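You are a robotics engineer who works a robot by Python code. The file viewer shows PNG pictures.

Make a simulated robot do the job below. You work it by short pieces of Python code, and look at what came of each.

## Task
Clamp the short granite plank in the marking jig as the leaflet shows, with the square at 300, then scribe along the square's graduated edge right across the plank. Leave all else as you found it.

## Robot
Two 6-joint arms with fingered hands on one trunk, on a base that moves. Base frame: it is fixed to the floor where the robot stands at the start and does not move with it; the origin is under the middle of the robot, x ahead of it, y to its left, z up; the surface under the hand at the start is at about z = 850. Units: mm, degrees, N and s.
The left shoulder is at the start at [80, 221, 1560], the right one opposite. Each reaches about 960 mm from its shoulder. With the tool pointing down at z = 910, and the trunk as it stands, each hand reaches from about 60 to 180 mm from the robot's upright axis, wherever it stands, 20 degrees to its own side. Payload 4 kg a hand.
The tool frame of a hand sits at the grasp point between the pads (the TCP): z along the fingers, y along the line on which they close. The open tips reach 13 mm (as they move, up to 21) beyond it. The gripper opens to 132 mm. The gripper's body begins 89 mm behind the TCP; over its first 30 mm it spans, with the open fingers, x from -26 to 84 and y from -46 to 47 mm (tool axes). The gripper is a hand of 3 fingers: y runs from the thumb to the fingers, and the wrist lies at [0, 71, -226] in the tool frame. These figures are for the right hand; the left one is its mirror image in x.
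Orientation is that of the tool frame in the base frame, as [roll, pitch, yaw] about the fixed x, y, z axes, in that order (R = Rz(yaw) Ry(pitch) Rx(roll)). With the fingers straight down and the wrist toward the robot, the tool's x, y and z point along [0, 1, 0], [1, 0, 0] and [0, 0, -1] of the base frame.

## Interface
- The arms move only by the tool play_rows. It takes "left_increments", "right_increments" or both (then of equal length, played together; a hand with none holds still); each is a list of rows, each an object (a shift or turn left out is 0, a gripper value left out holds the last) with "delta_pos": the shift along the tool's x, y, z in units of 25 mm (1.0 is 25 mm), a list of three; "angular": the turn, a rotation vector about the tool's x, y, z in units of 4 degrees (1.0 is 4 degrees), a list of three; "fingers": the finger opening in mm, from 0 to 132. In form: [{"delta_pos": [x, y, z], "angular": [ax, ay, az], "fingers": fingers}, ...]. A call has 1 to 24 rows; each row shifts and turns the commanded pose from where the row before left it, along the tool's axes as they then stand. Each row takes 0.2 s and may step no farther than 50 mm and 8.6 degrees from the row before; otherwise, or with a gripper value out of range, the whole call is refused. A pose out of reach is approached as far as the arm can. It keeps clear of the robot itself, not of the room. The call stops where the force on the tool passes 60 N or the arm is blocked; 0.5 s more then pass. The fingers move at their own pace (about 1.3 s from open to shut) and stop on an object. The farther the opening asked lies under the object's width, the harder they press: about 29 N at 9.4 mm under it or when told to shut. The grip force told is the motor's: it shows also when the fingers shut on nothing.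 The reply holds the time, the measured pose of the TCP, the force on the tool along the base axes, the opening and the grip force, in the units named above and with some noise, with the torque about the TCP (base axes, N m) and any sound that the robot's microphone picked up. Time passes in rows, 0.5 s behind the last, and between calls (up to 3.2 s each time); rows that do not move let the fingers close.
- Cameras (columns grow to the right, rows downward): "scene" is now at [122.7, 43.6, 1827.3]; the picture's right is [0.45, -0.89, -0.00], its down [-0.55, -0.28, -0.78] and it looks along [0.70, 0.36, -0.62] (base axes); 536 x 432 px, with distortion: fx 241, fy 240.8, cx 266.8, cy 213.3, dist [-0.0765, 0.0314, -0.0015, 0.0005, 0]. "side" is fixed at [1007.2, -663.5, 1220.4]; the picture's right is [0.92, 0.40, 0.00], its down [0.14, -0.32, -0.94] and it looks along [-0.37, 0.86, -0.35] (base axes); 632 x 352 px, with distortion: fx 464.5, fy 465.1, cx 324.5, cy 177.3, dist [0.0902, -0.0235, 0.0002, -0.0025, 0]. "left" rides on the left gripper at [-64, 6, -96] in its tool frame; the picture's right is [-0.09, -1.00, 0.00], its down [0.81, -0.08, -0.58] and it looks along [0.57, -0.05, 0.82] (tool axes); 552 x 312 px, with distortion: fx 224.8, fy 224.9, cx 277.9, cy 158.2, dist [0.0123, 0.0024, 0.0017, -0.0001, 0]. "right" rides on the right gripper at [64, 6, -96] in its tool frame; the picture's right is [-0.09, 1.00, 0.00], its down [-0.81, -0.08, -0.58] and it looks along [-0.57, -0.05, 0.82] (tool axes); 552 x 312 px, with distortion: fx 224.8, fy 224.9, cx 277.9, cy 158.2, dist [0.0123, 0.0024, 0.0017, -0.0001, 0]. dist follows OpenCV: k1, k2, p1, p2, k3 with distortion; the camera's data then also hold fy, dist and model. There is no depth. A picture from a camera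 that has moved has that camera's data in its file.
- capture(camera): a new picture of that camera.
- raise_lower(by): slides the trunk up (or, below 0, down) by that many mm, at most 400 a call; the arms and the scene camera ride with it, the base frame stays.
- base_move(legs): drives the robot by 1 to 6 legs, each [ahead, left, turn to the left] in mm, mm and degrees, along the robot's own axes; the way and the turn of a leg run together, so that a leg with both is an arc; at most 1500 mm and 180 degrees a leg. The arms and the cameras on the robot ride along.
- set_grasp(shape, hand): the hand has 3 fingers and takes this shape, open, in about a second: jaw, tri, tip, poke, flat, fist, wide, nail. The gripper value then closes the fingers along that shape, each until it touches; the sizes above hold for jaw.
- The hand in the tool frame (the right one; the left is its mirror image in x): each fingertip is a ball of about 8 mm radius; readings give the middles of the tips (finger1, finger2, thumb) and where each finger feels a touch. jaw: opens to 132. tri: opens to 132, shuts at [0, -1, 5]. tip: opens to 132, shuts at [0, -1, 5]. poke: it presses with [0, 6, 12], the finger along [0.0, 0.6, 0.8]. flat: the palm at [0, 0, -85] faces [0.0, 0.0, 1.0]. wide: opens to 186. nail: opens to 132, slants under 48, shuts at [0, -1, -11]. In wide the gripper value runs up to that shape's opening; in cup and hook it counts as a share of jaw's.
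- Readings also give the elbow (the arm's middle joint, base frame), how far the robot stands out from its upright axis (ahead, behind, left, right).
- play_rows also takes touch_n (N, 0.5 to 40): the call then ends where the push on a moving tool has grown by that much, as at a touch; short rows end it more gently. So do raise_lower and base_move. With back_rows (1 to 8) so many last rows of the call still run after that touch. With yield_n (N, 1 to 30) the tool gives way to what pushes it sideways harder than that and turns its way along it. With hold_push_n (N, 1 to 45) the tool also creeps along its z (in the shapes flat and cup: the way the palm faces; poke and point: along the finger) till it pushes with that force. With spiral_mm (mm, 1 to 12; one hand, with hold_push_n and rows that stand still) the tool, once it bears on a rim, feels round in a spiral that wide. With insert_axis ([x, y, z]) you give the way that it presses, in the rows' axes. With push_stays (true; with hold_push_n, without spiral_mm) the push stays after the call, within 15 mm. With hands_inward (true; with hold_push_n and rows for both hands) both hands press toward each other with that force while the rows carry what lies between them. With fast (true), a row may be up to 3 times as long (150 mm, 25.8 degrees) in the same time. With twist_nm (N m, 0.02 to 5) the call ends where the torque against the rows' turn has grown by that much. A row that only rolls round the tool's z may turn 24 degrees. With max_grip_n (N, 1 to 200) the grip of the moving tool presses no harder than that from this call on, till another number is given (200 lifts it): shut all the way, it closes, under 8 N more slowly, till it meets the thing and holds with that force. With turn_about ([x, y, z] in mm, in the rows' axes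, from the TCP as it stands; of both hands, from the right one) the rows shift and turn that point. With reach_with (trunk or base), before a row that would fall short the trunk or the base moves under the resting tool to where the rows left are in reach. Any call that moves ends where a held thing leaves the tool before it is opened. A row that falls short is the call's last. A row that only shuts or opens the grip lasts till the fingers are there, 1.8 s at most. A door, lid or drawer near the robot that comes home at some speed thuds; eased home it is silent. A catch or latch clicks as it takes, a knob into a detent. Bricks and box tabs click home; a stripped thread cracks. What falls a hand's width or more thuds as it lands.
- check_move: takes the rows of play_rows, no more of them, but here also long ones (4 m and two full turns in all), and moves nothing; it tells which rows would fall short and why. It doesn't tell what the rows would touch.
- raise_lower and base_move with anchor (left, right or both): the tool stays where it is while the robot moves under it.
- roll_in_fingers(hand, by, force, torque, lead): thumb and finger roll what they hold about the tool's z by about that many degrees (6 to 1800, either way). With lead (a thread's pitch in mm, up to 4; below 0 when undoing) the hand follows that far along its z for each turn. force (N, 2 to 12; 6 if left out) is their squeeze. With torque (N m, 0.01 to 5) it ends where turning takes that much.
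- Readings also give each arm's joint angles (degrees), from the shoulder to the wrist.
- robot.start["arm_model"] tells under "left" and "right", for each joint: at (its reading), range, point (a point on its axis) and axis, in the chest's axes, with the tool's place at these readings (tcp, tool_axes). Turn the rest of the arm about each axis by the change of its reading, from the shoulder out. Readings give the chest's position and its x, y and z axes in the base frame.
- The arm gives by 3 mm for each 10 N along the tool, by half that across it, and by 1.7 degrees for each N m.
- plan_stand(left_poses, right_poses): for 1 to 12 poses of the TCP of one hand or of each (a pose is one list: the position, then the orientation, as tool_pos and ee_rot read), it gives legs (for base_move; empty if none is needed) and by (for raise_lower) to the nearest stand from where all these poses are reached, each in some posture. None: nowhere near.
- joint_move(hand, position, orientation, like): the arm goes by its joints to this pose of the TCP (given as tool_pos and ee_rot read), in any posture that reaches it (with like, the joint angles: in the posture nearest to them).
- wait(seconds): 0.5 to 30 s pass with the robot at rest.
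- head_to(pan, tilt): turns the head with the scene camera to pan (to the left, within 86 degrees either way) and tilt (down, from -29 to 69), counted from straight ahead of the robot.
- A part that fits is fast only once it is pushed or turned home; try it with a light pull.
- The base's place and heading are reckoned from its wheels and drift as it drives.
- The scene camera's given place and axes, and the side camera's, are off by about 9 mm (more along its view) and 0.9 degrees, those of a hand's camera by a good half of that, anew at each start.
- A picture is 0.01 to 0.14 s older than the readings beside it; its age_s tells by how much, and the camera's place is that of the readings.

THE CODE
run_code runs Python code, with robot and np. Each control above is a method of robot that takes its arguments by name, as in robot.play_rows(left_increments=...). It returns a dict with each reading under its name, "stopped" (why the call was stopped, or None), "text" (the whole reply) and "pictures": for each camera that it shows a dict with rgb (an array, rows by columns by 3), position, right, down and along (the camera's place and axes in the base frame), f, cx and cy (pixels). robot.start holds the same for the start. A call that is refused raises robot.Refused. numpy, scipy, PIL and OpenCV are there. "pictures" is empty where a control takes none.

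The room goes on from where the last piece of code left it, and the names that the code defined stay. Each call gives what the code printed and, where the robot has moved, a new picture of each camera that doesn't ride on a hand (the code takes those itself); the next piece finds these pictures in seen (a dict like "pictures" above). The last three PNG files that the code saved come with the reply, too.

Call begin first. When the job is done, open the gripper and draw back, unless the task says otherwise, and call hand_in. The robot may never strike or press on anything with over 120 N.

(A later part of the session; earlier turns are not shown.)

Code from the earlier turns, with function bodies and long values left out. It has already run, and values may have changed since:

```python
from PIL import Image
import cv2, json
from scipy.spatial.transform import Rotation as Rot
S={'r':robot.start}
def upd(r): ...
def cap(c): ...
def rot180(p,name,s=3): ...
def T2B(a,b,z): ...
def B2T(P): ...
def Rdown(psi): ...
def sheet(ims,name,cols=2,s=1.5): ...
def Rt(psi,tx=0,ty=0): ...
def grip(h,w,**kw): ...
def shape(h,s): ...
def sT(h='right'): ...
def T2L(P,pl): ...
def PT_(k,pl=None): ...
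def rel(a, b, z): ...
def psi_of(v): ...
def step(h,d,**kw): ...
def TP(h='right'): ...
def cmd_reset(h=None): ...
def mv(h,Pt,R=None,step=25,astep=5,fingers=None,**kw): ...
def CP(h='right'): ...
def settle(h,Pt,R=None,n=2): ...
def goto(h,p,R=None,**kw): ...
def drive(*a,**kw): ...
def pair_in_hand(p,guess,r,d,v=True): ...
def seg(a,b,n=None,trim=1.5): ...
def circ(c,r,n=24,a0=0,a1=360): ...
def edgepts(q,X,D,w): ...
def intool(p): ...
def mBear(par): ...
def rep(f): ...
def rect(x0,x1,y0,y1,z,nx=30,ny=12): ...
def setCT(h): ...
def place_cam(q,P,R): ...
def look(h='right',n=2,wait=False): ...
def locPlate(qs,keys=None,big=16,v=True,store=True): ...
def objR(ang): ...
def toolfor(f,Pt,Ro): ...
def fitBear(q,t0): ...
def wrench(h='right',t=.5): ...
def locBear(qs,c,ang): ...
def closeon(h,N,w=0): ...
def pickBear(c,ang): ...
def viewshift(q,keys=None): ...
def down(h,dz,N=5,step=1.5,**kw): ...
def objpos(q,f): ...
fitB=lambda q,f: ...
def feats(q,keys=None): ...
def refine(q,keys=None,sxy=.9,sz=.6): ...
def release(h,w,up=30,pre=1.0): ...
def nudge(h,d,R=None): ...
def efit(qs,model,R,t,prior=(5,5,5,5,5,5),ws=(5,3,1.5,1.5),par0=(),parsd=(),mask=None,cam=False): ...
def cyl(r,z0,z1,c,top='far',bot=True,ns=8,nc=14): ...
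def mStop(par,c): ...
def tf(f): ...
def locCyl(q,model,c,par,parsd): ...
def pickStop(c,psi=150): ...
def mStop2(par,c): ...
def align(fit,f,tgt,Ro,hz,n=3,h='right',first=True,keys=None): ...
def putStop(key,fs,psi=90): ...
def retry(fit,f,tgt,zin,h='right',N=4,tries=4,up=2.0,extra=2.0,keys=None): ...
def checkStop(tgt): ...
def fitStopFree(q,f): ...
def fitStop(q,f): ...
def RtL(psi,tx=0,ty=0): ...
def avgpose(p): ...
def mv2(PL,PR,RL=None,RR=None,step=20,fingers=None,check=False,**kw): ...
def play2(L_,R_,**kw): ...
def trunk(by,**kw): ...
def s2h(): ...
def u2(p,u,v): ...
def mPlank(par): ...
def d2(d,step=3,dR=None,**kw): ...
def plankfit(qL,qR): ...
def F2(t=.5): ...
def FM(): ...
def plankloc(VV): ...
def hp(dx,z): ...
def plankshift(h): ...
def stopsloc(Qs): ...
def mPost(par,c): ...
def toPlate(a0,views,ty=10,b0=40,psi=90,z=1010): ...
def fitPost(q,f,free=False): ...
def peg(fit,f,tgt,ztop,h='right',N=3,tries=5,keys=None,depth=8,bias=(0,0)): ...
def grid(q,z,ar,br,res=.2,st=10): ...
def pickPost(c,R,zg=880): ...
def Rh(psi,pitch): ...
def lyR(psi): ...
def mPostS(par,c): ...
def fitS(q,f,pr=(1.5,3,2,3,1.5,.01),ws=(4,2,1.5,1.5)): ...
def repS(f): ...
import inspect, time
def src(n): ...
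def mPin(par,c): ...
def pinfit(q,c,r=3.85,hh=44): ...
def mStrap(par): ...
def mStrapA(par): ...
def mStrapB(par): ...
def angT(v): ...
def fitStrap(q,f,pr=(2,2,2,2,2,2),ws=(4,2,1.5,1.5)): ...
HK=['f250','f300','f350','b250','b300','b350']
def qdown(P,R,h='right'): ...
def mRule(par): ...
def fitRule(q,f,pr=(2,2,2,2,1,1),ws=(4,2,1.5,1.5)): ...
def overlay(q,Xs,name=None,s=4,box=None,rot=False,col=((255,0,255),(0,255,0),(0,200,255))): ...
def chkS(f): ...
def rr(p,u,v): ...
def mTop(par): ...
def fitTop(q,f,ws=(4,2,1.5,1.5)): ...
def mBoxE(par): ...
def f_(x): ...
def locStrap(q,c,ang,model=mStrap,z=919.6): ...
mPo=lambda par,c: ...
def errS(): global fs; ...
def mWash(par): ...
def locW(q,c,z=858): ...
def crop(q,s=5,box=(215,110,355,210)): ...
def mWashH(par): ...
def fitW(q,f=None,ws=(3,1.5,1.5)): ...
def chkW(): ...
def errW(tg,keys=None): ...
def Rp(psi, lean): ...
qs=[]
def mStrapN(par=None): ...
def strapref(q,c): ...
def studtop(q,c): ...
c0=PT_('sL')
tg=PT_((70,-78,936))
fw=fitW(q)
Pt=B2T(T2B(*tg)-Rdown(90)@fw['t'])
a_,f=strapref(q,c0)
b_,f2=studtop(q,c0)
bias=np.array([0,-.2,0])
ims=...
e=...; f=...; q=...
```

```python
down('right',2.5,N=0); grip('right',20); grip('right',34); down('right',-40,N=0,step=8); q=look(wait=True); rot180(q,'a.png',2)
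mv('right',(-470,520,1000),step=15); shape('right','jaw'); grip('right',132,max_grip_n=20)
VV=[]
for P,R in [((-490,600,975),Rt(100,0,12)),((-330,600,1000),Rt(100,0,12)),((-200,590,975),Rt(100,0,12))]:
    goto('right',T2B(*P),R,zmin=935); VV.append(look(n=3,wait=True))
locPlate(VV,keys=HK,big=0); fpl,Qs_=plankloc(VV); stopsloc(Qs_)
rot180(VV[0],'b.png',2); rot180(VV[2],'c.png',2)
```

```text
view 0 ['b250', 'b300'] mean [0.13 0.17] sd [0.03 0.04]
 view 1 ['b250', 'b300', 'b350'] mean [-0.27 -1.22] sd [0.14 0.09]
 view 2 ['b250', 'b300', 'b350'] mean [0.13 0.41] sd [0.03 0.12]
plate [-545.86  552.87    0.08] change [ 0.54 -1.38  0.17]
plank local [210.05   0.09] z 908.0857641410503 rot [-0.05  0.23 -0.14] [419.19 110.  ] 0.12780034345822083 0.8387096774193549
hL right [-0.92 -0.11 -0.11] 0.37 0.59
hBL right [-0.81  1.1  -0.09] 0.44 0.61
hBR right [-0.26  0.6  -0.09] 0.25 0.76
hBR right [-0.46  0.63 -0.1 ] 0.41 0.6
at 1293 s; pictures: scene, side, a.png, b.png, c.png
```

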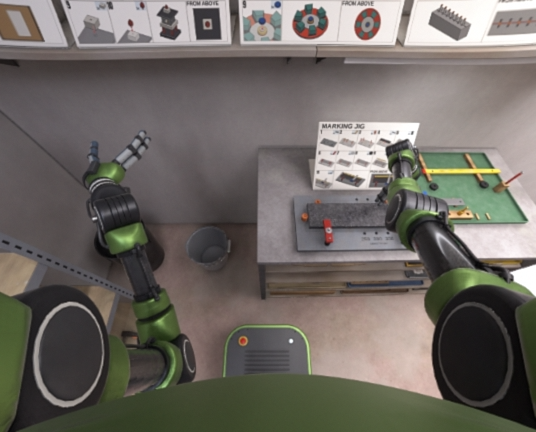

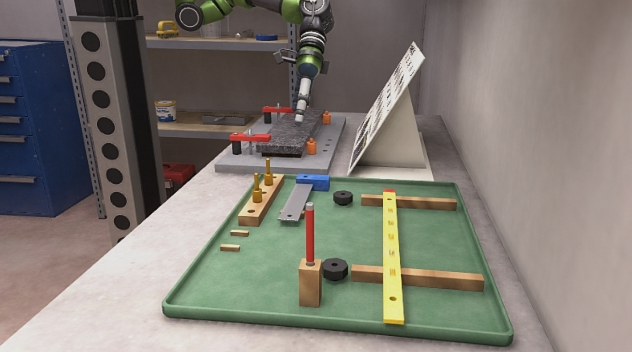

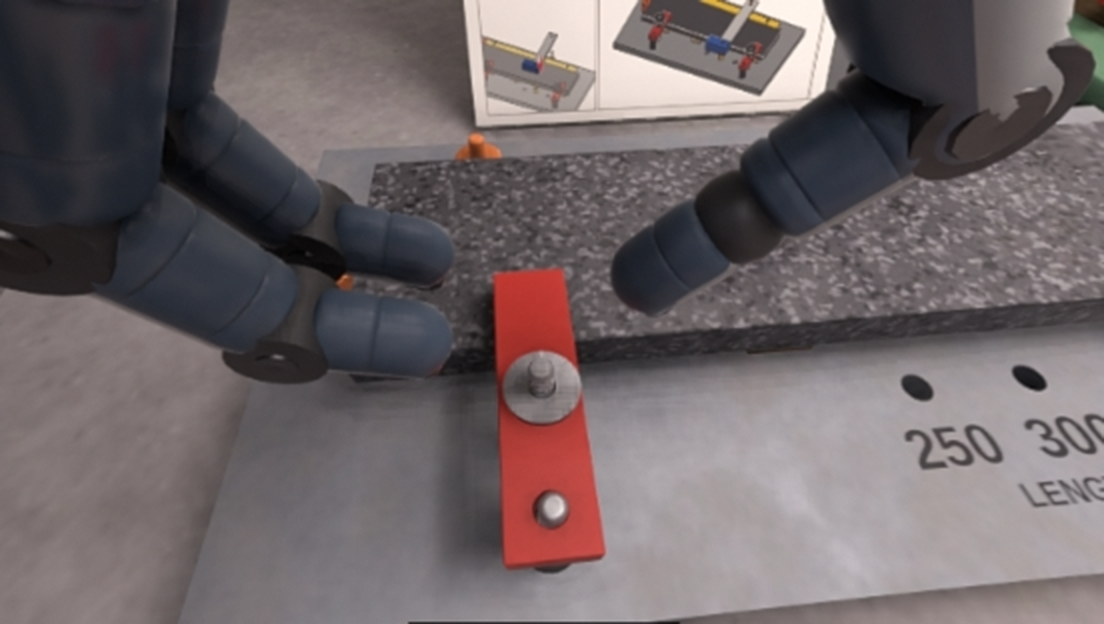

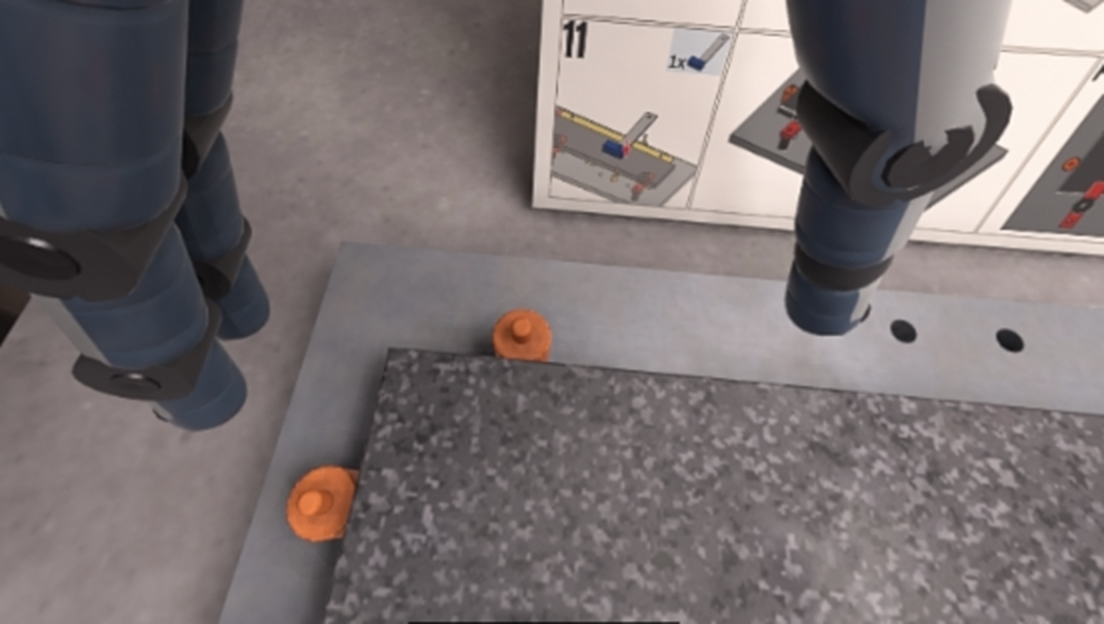

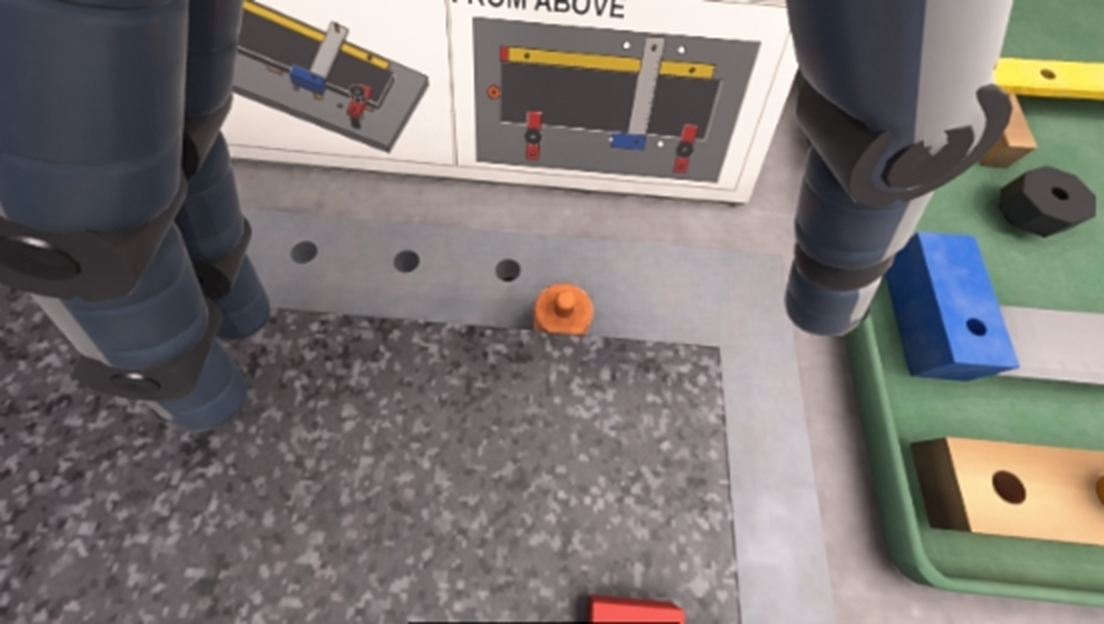

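```python
goto('right',rel(300,530,1010),Rdown(95),zmin=945)
drive(-140,52)
r=shape('right','tip'); r=grip('right',50); print(r['right_fingertips'])
goto('right',T2B(130,680,990),Rdown(90),zmin=955)
trunk(1420-S['r']['chest position'][2],anchor='right')
goto('right',T2B(90,730,940),Rdown(75),zmin=915); k1a=look(n=3,wait=True); print(sT())
rot180(k1a,'a.png',2); Image.fromarray(grid(k1a,877,(0,200),(660,820),.25)).save('b.png')
```

```text
base [-134.2   54.6   -0.5] None []
[[12.1, 32.9, 5.0], [-11.7, 31.7, 4.7], [0.2, -32.6, 4.2]]
trunk 1420.8 None []
right T[ 86.83 732.19 936.9 ] psi 75.0 tilt [-0.17  0.15] F[ 0.13 -0.38  0.11] M[-0.01  0.01  0.01] w 49.4 gf 0.0 stop None []
at 1308 s; pictures: scene, side, a.png, b.png
```

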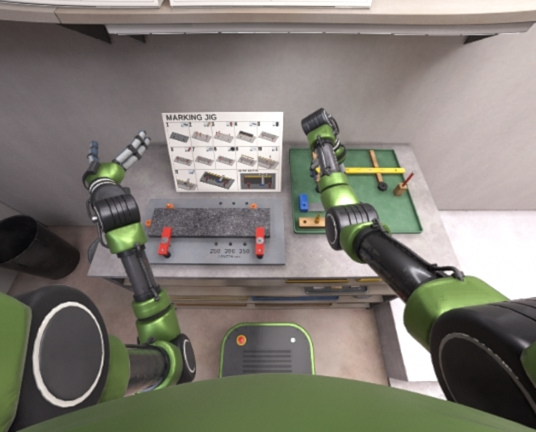

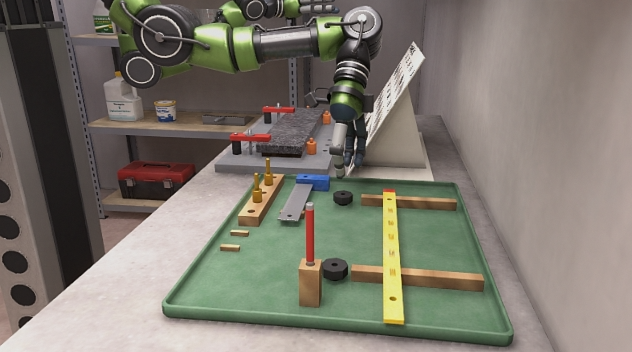

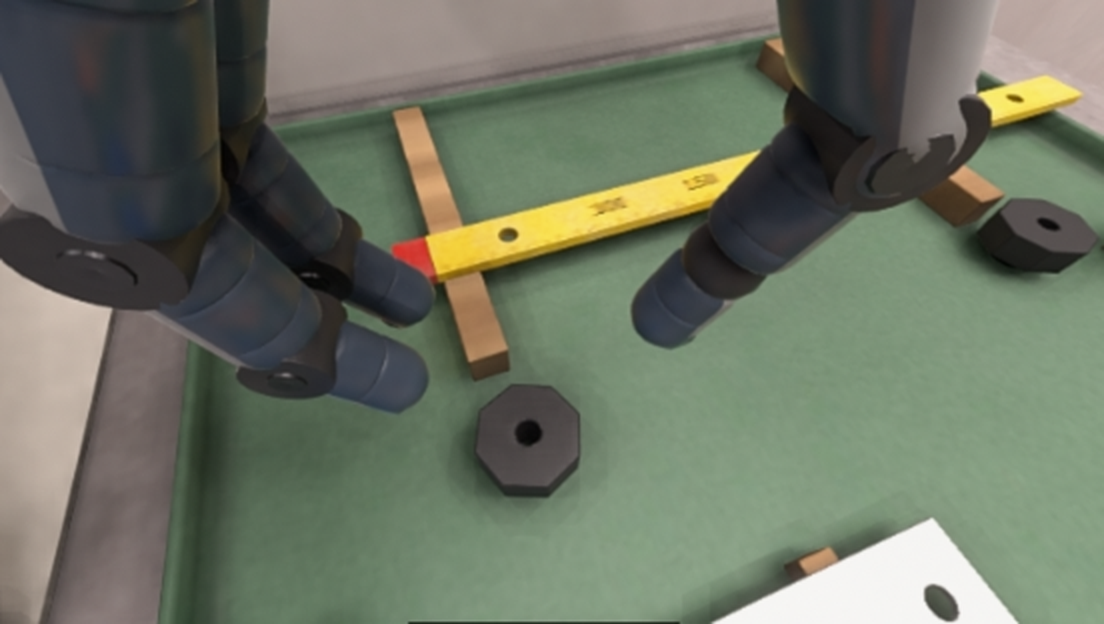

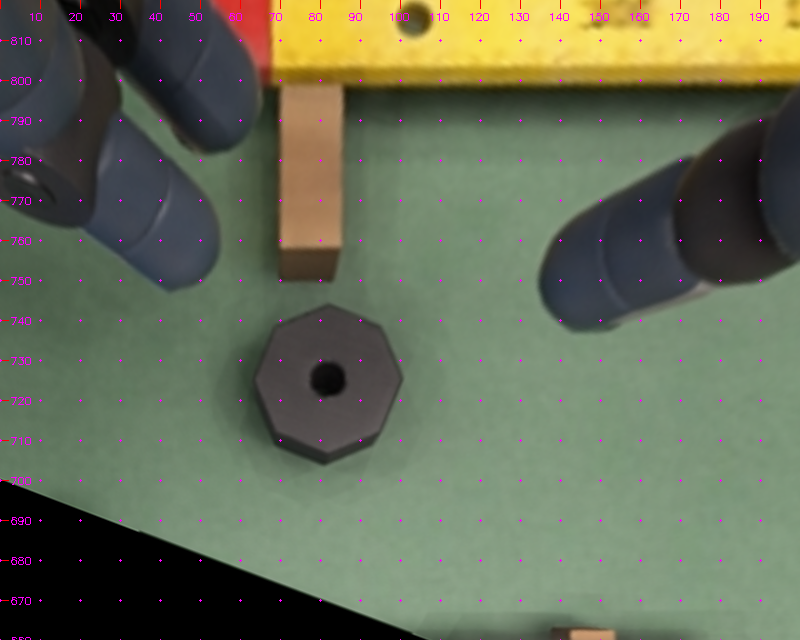

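```python
def octv(R,k,z=0): a=np.radians(22.5+45*k); return (R*np.cos(a),R*np.sin(a),z)
def mKnob(par,c):
    R,r,hh=par; E=[circ((0,0,0),r,24)]
    for k in range(8):
        n=np.array([np.cos(np.radians(45*k+45)),np.sin(np.radians(45*k+45))]); 
        E.append(seg(octv(R,k),octv(R,k+1),5))
        if n@c[:2]>R+25: E.append(seg(octv(R,k,-hh),octv(R,k+1,-hh),5))
    return E
KP=(18.4,4.3,13)
def locK(qs,c,ang,z=877,sd=(.5,.3,2)):
    f=efit(qs,mKnob,objR(ang),T2B(c[0],c[1],z),prior=(3,3,1.5,.1,.1,5),par0=KP,parsd=sd,cam=True,ws=(4,2.5,1.5,1.5)); print('knob',tf(f),angT(f['R'][:,0]),f['par'],round(f['med'],2),round(f['inl'],2)); return f
fk_=locK(k1a,(82,725),-22.5)
psi=angT(fk_['R'][:,0])+90; c=tf(fk_)
grip('right',46)
mv('right',(c[0],c[1],900),Rdown(psi),step=10); k1b=look(n=3,wait=True)
fk_=locK([k1a,k1b],c,psi-90); f_=locK(k1b,c,psi-90)
overlay(k1b,fk_['Xs'][1],'a.png',s=7,rot=True); rot180(k1b,'b.png',2)
```

```text
knob [ 82.06 725.32 877.64] -22.545998053224867 [18.66  4.47 16.05] 0.14 0.78
knob [ 82.18 725.35 877.03] -22.37550562573017 [18.74  4.36 15.23] 0.25 0.82
knob [ 82.18 725.   877.6 ] -22.456427368761616 [18.68  4.38 14.94] 0.24 0.83
at 1311 s; pictures: scene, side, a.png, b.png
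```

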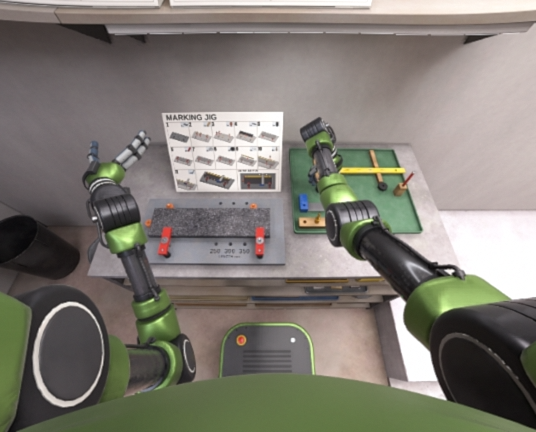

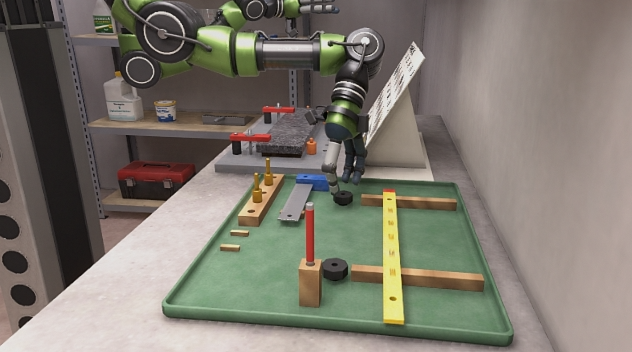

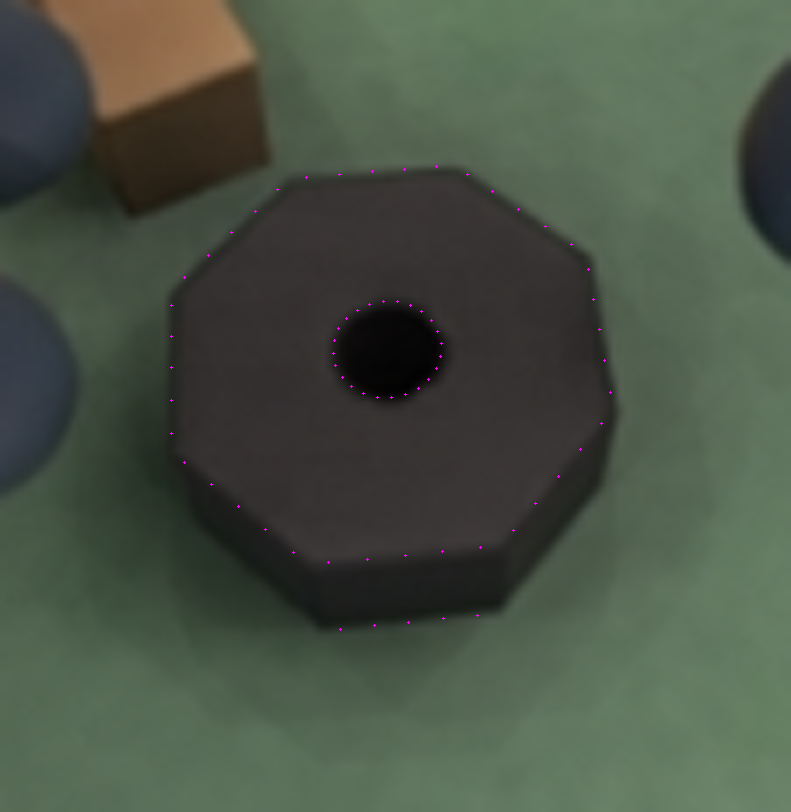

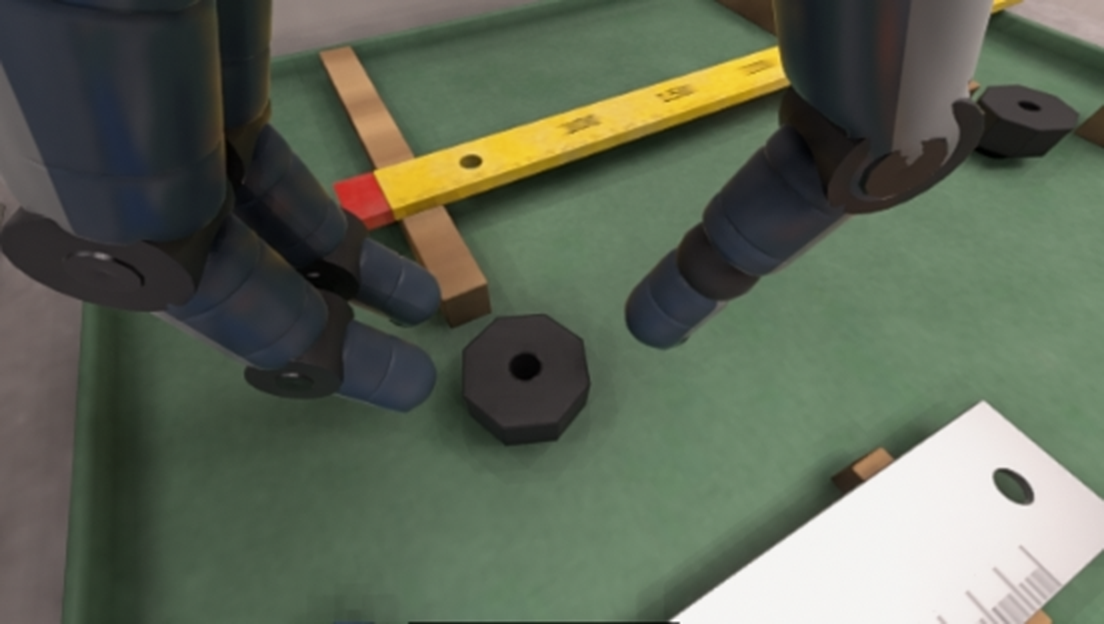

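```python
KP=(18.65,4.4,15); c=tf(fk_)
r=mv('right',(c[0],c[1],874.5),step=2.5,touch_n=2.5); print(sT())
grip('right',38); closeon('right',12); print(S['r']['right_fingertips'])
def fitK(q,f,ws=(4,2,1.5,1.5),pr=(2,2,1,2,2,4)):
    return efit(intool(q),mKnob,f['R'],f['t'],prior=pr,par0=KP,parsd=(.05,.1,.5),cam=True,ws=ws)
q=look(); fkt=dict(R=q['tR'].T@fk_['R'],t=q['tR'].T@(fk_['t']-q['tp'])); fkt=fitK(q,fkt,(7,4,2,1.5,1.5)); rep(fkt)
down('right',-12,N=0,step=3)
for i in range(2):
    upd(robot.wait(seconds=2)); q=look(); fkt=fitK(q,fkt); rep(fkt); print(sT())
overlay(intool(q),fkt['X'],'a.png',s=7,rot=True)
```

```text
right T[ 81.73 724.84 876.1 ] psi 67.1 tilt [-0.04 -0.09] F[0.22 0.04 0.1 ] M[-0.01  0.   -0.02] w 46.5 gf 0.1 stop None []
right T[ 82.56 723.76 876.1 ] psi 67.1 tilt [-0.13 -0.05] F[0.06 0.01 0.16] M[ 0.03 -0.02 -0.02] w 29.9 gf 11.4 stop None ['right_touch: [[6.9, 17.5, 5.3], [-8.4, 18.3, 5.0], [-0.4, -17.3, 3.1]]']
[[12.6, 20.8, 4.6], [-12.5, 23.3, 4.9], [0.4, -23.0, 2.9]]
t [-1.4   0.61 -1.  ] rpy [  0.12   2.81 -88.99] par [18.66  4.33 15.22] med 0.15 inl 0.84 n 74 sd [0.04 0.21 0.3  0.33 0.33 0.38]
t [-1.23  0.56 -1.08] rpy [  0.11   2.17 -88.76] par [18.66  4.32 15.  ] med 0.15 inl 0.84 n 73 sd [0.04 0.21 0.31 0.33 0.34 0.41]
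right T[ 82.27 723.84 886.8 ] psi 67.1 tilt [-0.13 -0.05] F[ 0.06  0.16 -0.1 ] M[-0.03  0.01  0.03] w 29.2 gf 12.1 stop None ['right_touch: [[7.6, 17.4, 5.2], [-7.6, 17.8, 4.6], [0.1, -16.6, 3.4]]']
t [-1.2   0.56 -1.14] rpy [  0.04   2.08 -88.66] par [18.66  4.31 14.96] med 0.15 inl 0.82 n 74 sd [0.04 0.21 0.31 0.33 0.34 0.41]
right T[ 82.27 723.84 886.8 ] psi 67.1 tilt [-0.13 -0.05] F[-0.03 -0.03  0.  ] M[-0.02  0.02 -0.02] w 29.2 gf 11.1 stop None ['right_touch: [[6.9, 16.9, 4.8], [-8.4, 18.0, 5.2], [0.3, -17.4, 3.9]]']
at 1322 s; pictures: scene, side, a.png
```

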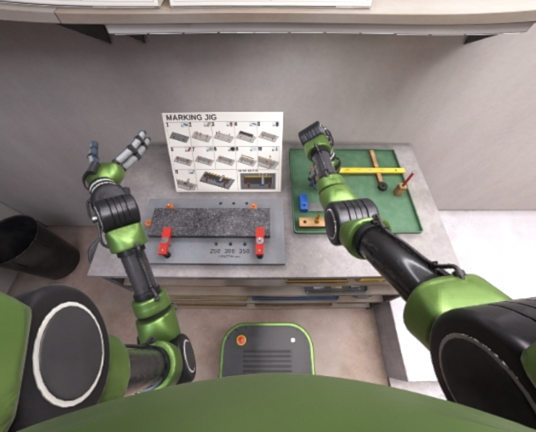

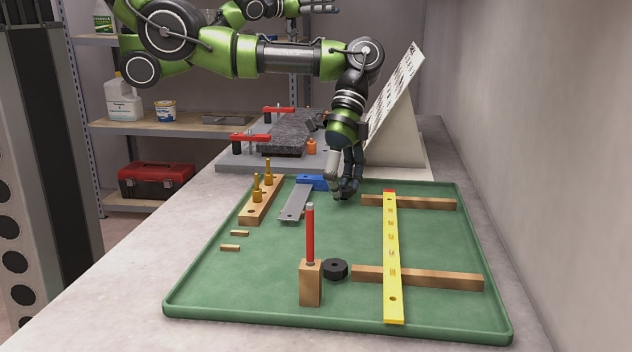

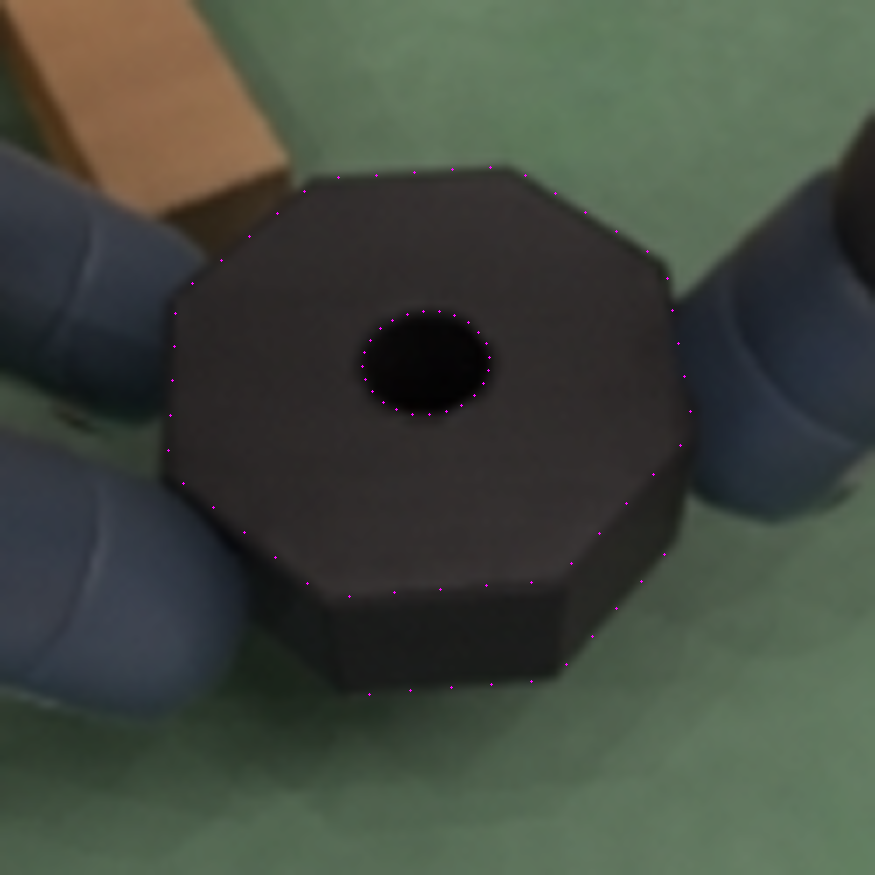

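```python
RK=np.array([[0,-1,0],[-1,0,0],[0,0,-1.]])
print(np.round(fkt['R'],2))
def fitK(q,f,ws=(4,2,1.5,1.5)):
    yaw=np.degrees(np.arctan2(f['R'][1,0],f['R'][0,0])); R=Rot.from_euler('z',yaw,degrees=True).as_matrix()@np.diag([1,-1,-1.])
    return efit(intool(q),mKnob,R,f['t'],prior=(2,2,1,.25,.25,4),par0=KP,parsd=(.1,.1,1),cam=True,ws=ws)
def chkK():
    global fkt
    q=look(); fkt=fitK(q,fkt); rep(fkt); print('  w',S['r']['right_grip_width'],TP())
    if not 26<S['r']['right_grip_width']<36 or fkt['t'][2]>1.5: raise Exception('grip')
    return q
chkK()
mv('right',(100,705,960),Rdown(90),step=12,astep=4); chkK()
goto('right',rel(295,550,972),Rdown(90),zmin=935); chkK()
trunk(1535-S['r']['chest position'][2],anchor='right'); chkK()
drive(-450,-50); chkK()
qs=[]
for a,b in [(-240,505),(-190,485)]:
    mv('right',(a,b,975),Rdown(90),step=10); qs.append(look(wait=True))
locPlate(qs); q=chkK(); rot180(q,'a.png',2)
```

```text
[[ 0.02 -1.   -0.  ]
 [-1.   -0.02  0.04]
 [-0.04 -0.   -1.  ]]
t [-1.35  0.61 -1.01] rpy [  0.21   0.13 -89.2 ] par [18.66  4.33 15.12] med 0.14 inl 0.81 n 74 sd [0.03 0.31 0.44 0.21 0.21 0.4 ]
  w 29.2 [ 82.27 723.84 886.8 ]
t [-1.18  0.78 -1.28] rpy [  0.1    0.17 -89.05] par [18.68  4.33 15.14] med 0.15 inl 0.85 n 72 sd [0.03 0.31 0.44 0.21 0.22 0.41]
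  w 29.1 [100.26 703.6  959.3 ]
t [-1.29  0.8  -1.21] rpy [  0.13   0.08 -89.49] par [18.65  4.38 15.24] med 0.15 inl 0.80 n 74 sd [0.03 0.31 0.43 0.2  0.2  0.35]
  w 29.1 [161.72 604.77 970.9 ]
trunk 1532.7 None ['right_touch: [[6.9, 16.6, 4.9], [-8.2, 18.1, 5.3], [-0.4, -17.1, 4.2]]']
t [-1.31  0.82 -1.24] rpy [  0.17   0.04 -89.34] par [18.65  4.4  15.2 ] med 0.13 inl 0.81 n 74 sd [0.03 0.3  0.43 0.2  0.2  0.36]
  w 29.1 [160.15 605.45 970.5 ]
base [-443.7  -49.2    1. ] None []
t [-0.86  0.65 -1.81] rpy [  0.17   0.15 -89.08] par [18.71  4.31 14.53] med 0.14 inl 0.82 n 74 sd [0.04 0.31 0.43 0.2  0.21 0.41]
  w 29.5 [-164.45  505.32  972.1 ]
 view 0 ['f250', 'f300', 'f350', 'b250', 'b300', 'b350'] mean [-0.25  0.45] sd [0.18 0.4 ]
 view 1 ['f250', 'f300', 'f350', 'sR'] mean [ 0.39 -0.6 ] sd [0.04 0.22]
plate [-542.76  558.59   -0.29] change [ 3.11  5.73 -0.37]
t [-0.81  0.59 -2.  ] rpy [  0.4    0.11 -89.38] par [18.66  4.39 14.85] med 0.23 inl 0.78 n 74 sd [0.03 0.31 0.44 0.21 0.2  0.39]
  w 29.6 [-190.61  486.37  975.8 ]
at 1335 s; pictures: scene, side, a.png
```

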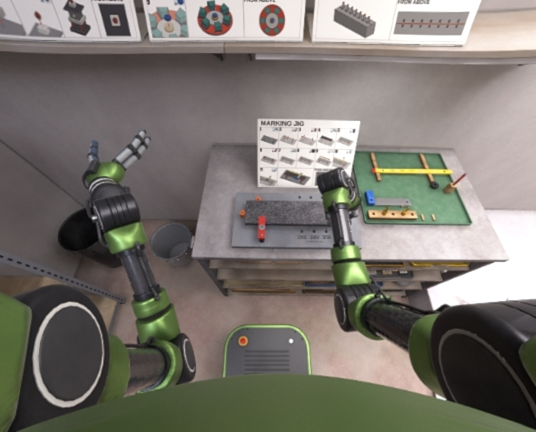

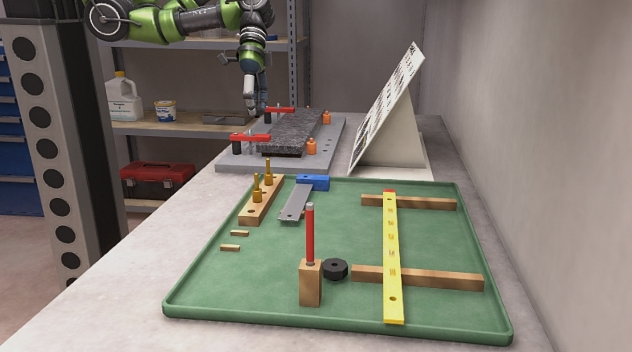

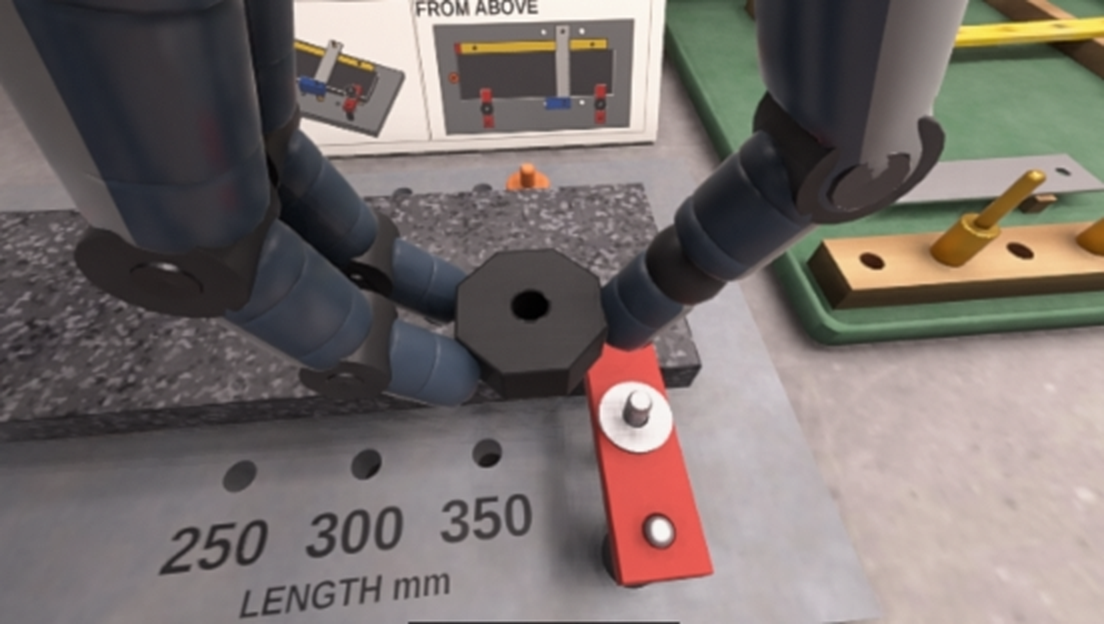

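```python
FK=['f250','f300','f350']
q=look(wait=True); locPlate([qs[1],q],keys=FK+['sR'],big=0)
ZK=-1.4
def fitK2(q,f):
    yaw=np.degrees(np.arctan2(f['R'][1,0],f['R'][0,0])); R=Rot.from_euler('z',yaw,degrees=True).as_matrix()@np.diag([1,-1,-1.])
    return efit(intool(q),mKnob,R,np.r_[f['t'][:2],ZK],prior=(2,2,.1,.2,.2,4),par0=KP,parsd=(.2,.2,1),cam=True,ws=(4,2,1.5,1.5))
def errK(tg):
    global fkt
    q=look(); q,ks=refine(q,FK); fkt=fitK2(q,fkt); e=objpos(q,fkt)-tg; print('err',e,ks,fkt['t'],round(fkt['inl'],2),'F',B2T(S['r']['right_force']),'w',S['r']['right_grip_width']); return e,q
tg=PT_((385,-78,955.5))
e,q=errK(tg); print(T2L(studtop(q,PT_('sR'))[0],S['pl']))
nudge('right',(-e[0],-e[1],0)); e,q=errK(tg); nudge('right',(-e[0]*.7,-e[1]*.7,4-e[2]))
for i in range(5):
    e,q=errK(tg)
    if np.linalg.norm(e[:2])<.5: break
    nudge('right',(-e[0]*.7,-e[1]*.7,(3-e[2])*.7))
r=down('right',14,N=2.5,step=.6); e,q=errK(tg); print(sT())
rot180(q,'a.png',2); Image.fromarray(cv2.resize(cap('side')['rgb'][90:170,210:300],None,fx=8,fy=8,interpolation=cv2.INTER_CUBIC)).save('b.png')
```

```text
view 0 ['f250', 'f300', 'f350', 'sR'] mean [0.01 0.03] sd [0.05 0.05]
 view 1 ['f250', 'f300', 'f350', 'sR'] mean [-0.01 -0.03] sd [0.04 0.04]
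plate [-543.38  558.23   -0.1 ] change [-0.62 -0.37  0.19]
err [-33.08   8.62  21.57] ['f250', 'f300', 'f350'] [-1.17  0.57 -1.41] 0.84 F [-0.39  0.43  0.3 ] w 29.6
[385.39 -77.43]
err [ 1.1  -2.84 20.59] ['f250', 'f300', 'f350'] [-1.19  0.75 -1.41] 0.74 F [ 0.01 -0.32  0.4 ] w 29.6
err [-0.17 -1.21  4.15] ['f250', 'f300', 'f350'] [-1.22  0.74 -1.41] 0.8 F [-0.77  0.23 -0.2 ] w 29.6
err [-0.16 -0.21  3.44] ['f250', 'f300', 'f350'] [-1.2   0.68 -1.41] 0.8 F [ 0.97  0.44 -0.2 ] w 29.6
err [ 0.68  2.13 -0.85] ['f250', 'f300', 'f350'] [-1.25  0.78 -1.41] 0.84 F [-0.24 -0.45 -0.4 ] w 29.7
right T[-156.19  479.71  953.6 ] psi 90.0 tilt [0.1 0.1] F[-0.24 -0.45 -0.4 ] M[-0.01 -0.02  0.02] w 29.7 gf 11.6 stop stopped in row 10 (right hand): the force on the tool changed by as much as was asked; the commanded pose now lies on the row's line, as far along as the tool got ['right_touch: [[7.7, 17.1, 5.0], [-8.0, 18.3, 4.8], [0.4, -16.7, 3.9]]', "stopped in row 10 (right hand): the force on the tool changed by as much as was asked; the commanded pose now lies on the row's line, as far along as the tool got"]
at 1341 s; pictures: scene, side, a.png, b.png
```

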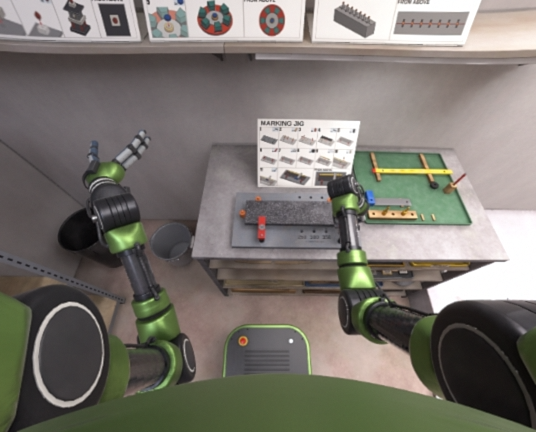

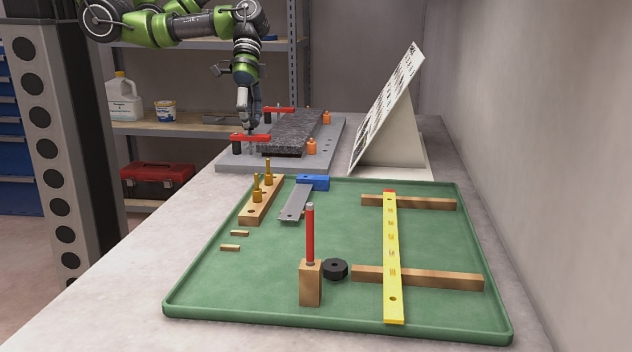

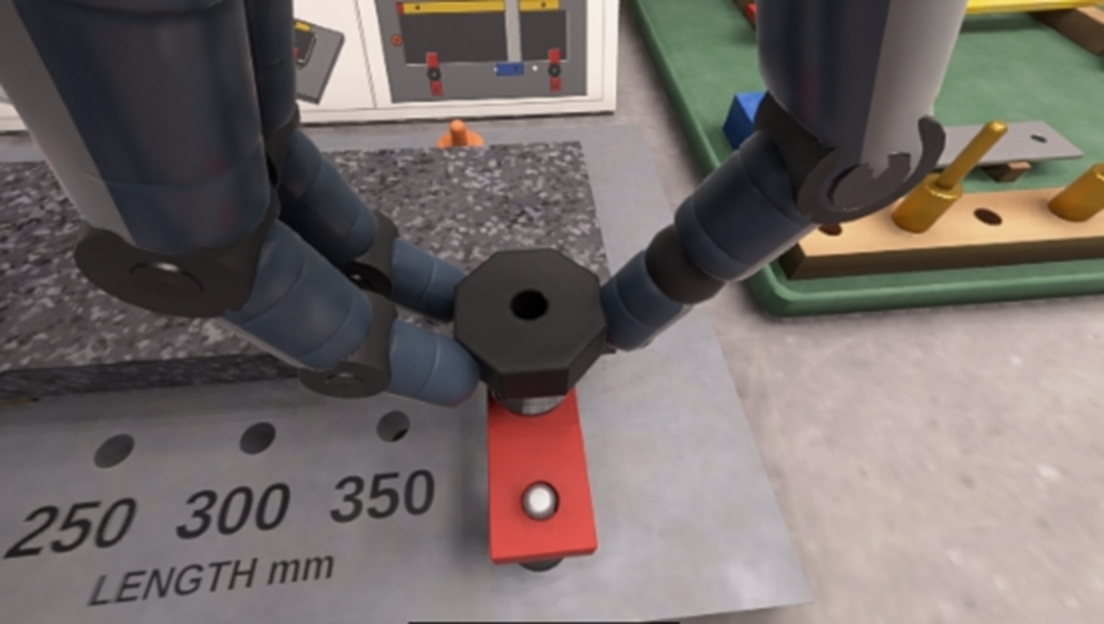

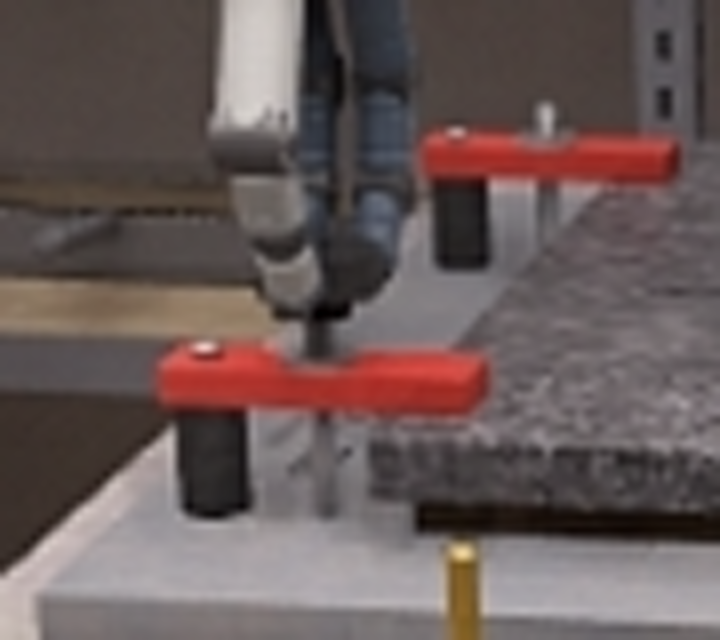

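```python
nudge('right',(-e[0],-e[1],2))
for i in range(5):
    e,q=errK(tg)
    if np.linalg.norm(e[:2])<.5: break
    nudge('right',(-e[0]*.7,-e[1]*.7,(1-e[2])*.7))
r=upd(robot.play_rows(right_increments=[{}]*10,hold_push_n=3)); cmd_reset('right'); e,q=errK(tg); print(sT())
```

```text
err [-0.55 -0.04  0.47] ['f250', 'f300', 'f350'] [-1.23  0.83 -1.41] 0.77 F [-0.61  0.39  0.7 ] w 29.7
err [ 0.28 -0.43  0.55] ['f250', 'f300', 'f350'] [-1.3   0.8  -1.41] 0.82 F [-0.37  0.53 -0.6 ] w 29.7
err [-0.51 -0.3   2.03] ['f250', 'f300', 'f350'] [-1.22  0.74 -1.41] 0.77 F [0.54 0.05 0.2 ] w 29.7
err [0.14 0.61 1.46] ['f250', 'f300', 'f350'] [-1.21  0.79 -1.41] 0.85 F [-0.3  0.4  1.4] w 29.7
err [-0.27  0.34  0.97] ['f250', 'f300', 'f350'] [-1.23  0.79 -1.41] 0.82 F [ 0.05 -0.54 -0.4 ] w 29.7
err [-0.17  0.78 -8.29] ['f250', 'f300', 'f350'] [-1.49  0.73 -1.41] 0.89 F [ 0.89 -0.16  3.1 ] w 29.8
right T[-156.78  478.43  945.7 ] psi 90.0 tilt [0.1 0.2] F[-0.02  0.16 -0.05] M[-0.    0.03  0.  ] w 29.8 gf 12.0 stop None ['right_touch: [[9.0, 16.8, 5.1], [-8.5, 17.3, 4.8], [0.0, -17.4, 4.2]]']
at 1346 s; pictures: scene, side
```

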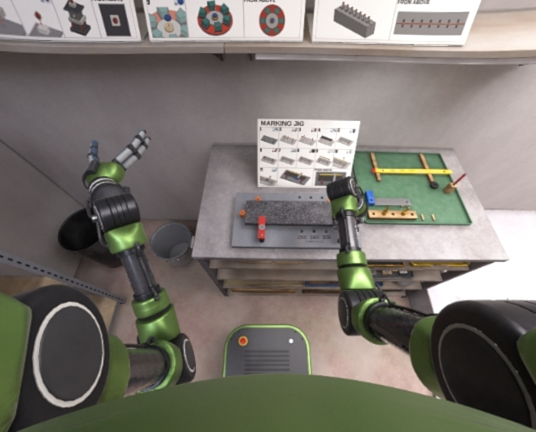

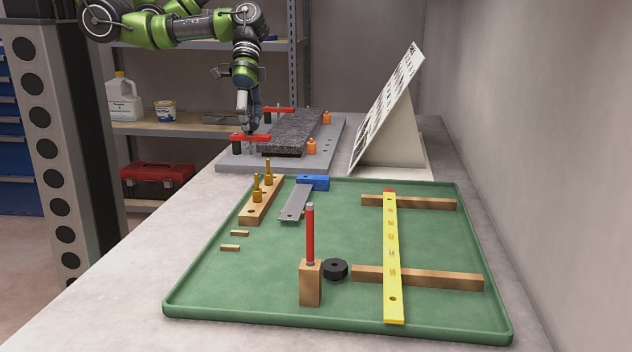

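```python
r=upd(robot.play_rows(right_increments=[{}]*6,hold_push_n=3)); cmd_reset('right'); e,q=errK(tg)
r=upd(robot.roll_in_fingers(hand='right',by=360,force=7,torque=0.3,lead=1.25)); cmd_reset('right')
print([l for l in r['text'].split('\n') if not any(l.startswith(k) for k in ('left_','chest','trunk','stands','head','robot'))])
q=look(wait=True); q,ks=refine(q,FK); f_=locK(q,PT_('sR'),0,z=946,sd=(.05,.05,.3)); rot180(q,'a.png',2)
```

```text
err [-0.14  0.77 -8.36] ['f250', 'f300', 'f350'] [-1.46  0.78 -1.41] 0.81 F [ 0.78 -0.54  2.8 ] w 29.8
['time_s: 1398.2', 'right_tool_pos: [414.6, 286.6, 944.6]', 'right_ee_rot: [179.4, 0.9, -173.3]', 'right_force: [-0.2, 0.0, -0.8]', 'right_mean force: [0.03, -0.02, -0.14]', 'right_torque: [0.02, 0.0, 0.02]', 'right_grip_width: 42.1', 'right_grip_force: 0.0', 'right_shape: tip', 'right_fingertips: [[11.5, 28.2, 4.7], [-12.3, 28.5, 4.9], [0.7, -30.2, 4.4]]', 'right_joint angles: [0.6, 11.2, 0.0, 84.8, -39.7, -100.3, -85.3]', 'right_elbow: [72.9, 254.0, 1173.0]', 'fingers rolled: 360.0', 'strokes: 6']
knob [-158.48  479.69  946.94] 6.210687808294765 [18.68  4.33 14.57] 0.14 0.83
at 1399 s; pictures: scene, side, a.png
```

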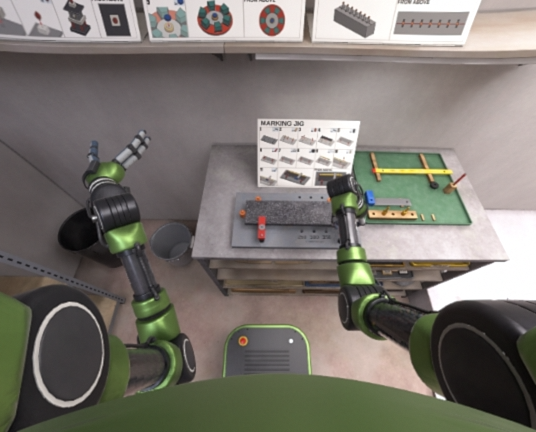

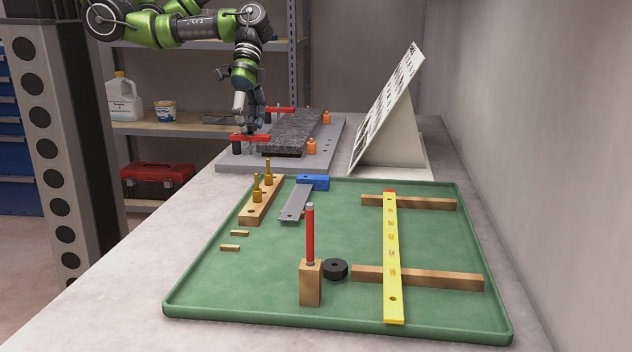

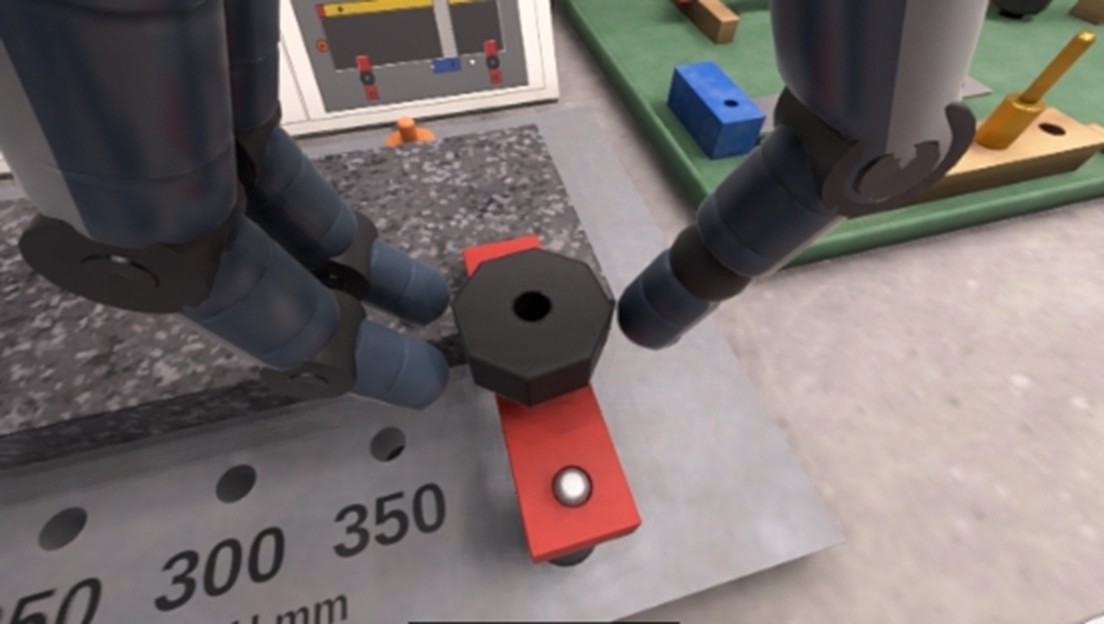

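```python
def zK(key,z0=946):
    q=look(wait=True); q,ks=refine(q,FK); c=PT_(key); best_=None
    for a in (0,11,22,33):
        f=efit(q,mKnob,objR(a),T2B(c[0],c[1],z0),prior=(1,1,1.5,.1,.1,6),par0=KP,parsd=(.1,.1,.5),cam=True,ws=(4,2.5,1.5,1.5))
        if best_ is None or f['inl']*f['n']>best_['inl']*best_['n']: best_=f
    f=best_; X=tf(f); C=B2T(q['position']); d=X-C; s=((c[:2]-C[:2])@d[:2])/(d[:2]@d[:2]); P=C+s*d
    print('knob z',round(P[2],2),'side',np.round(P[:2]-c[:2],2),'ang',round(angT(f['R'][:,0])%45,1),round(f['inl'],2),ks); return P[2],q,angT(f['R'][:,0])%45
def roll(by,torque,force=7,lead=1.25):
    r=upd(robot.roll_in_fingers(hand='right',by=by,force=force,torque=torque,lead=lead)); cmd_reset('right')
    print([l for l in r['text'].split('\n') if not any(l.startswith(k) for k in ('left_','chest','trunk','stands','head','robot','right_elbow','right_joint','right_shape','right_fingertips'))]); print(sT()); return r
z,q,a=zK('sR'); t0=time.time()
roll(720,.3); z,q,a=zK('sR',945); print(time.time()-t0)
rot180(q,'a.png',2)
```

```text
knob z 947.13 side [-0.02  0.  ] ang 5.9 0.85 ['f250', 'f300', 'f350']
['time_s: 1464.9', 'right_tool_pos: [414.2, 285.9, 942.4]', 'right_ee_rot: [179.6, 2.2, -173.9]', 'right_force: [0.0, -0.1, 0.0]', 'right_mean force: [0.03, 0.15, -0.28]', 'right_torque: [0.0, 0.0, -0.02]', 'right_grip_width: 39.0', 'right_grip_force: 0.0', 'fingers rolled: 480.0', 'strokes: 8']
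right T[-156.49  478.34  942.4 ] psi 79.6 tilt [0.   2.24] F[-0.14  0.07 -0.28] M[ 0.    0.   -0.02] w 39.0 gf 0.0 stop None ['fingers rolled: 480.0', 'strokes: 8']
Traceback (most recent call last):
  File "code197", line 4, in zK
    f=efit(q,mKnob,objR(a),T2B(c[0],c[1],z0),prior=(1,1,1.5,.1,.1,6),par0=KP,parsd=(.1,.1,.5),cam=True,ws=(4,2.5,1.5,1.5))
  File "code56", line 21, in efit
    s=least_squares(ff,x,x_scale=np.minimum(sd,1),max_nfev=40); x=s.x
  File "code56", line 19, in ff
    r=f(x); k=1.0 if w<2 else 3.0
  File "code56", line 17, in f
    return np.concatenate([(((proj(q,get(x[6:],c)[0]@Rr.T+tt)-e)*n).sum(1))[ok]/.25 for q,(e,n,ok,c) in zip(qs,M)])
                              ~~~~~~~~~~~~~~~~~~~~~~~~~~~~~~~^~
ValueError: operands could not be broadcast together with shapes (79,2) (74,2)
at 1465 s; pictures: scene, side
```

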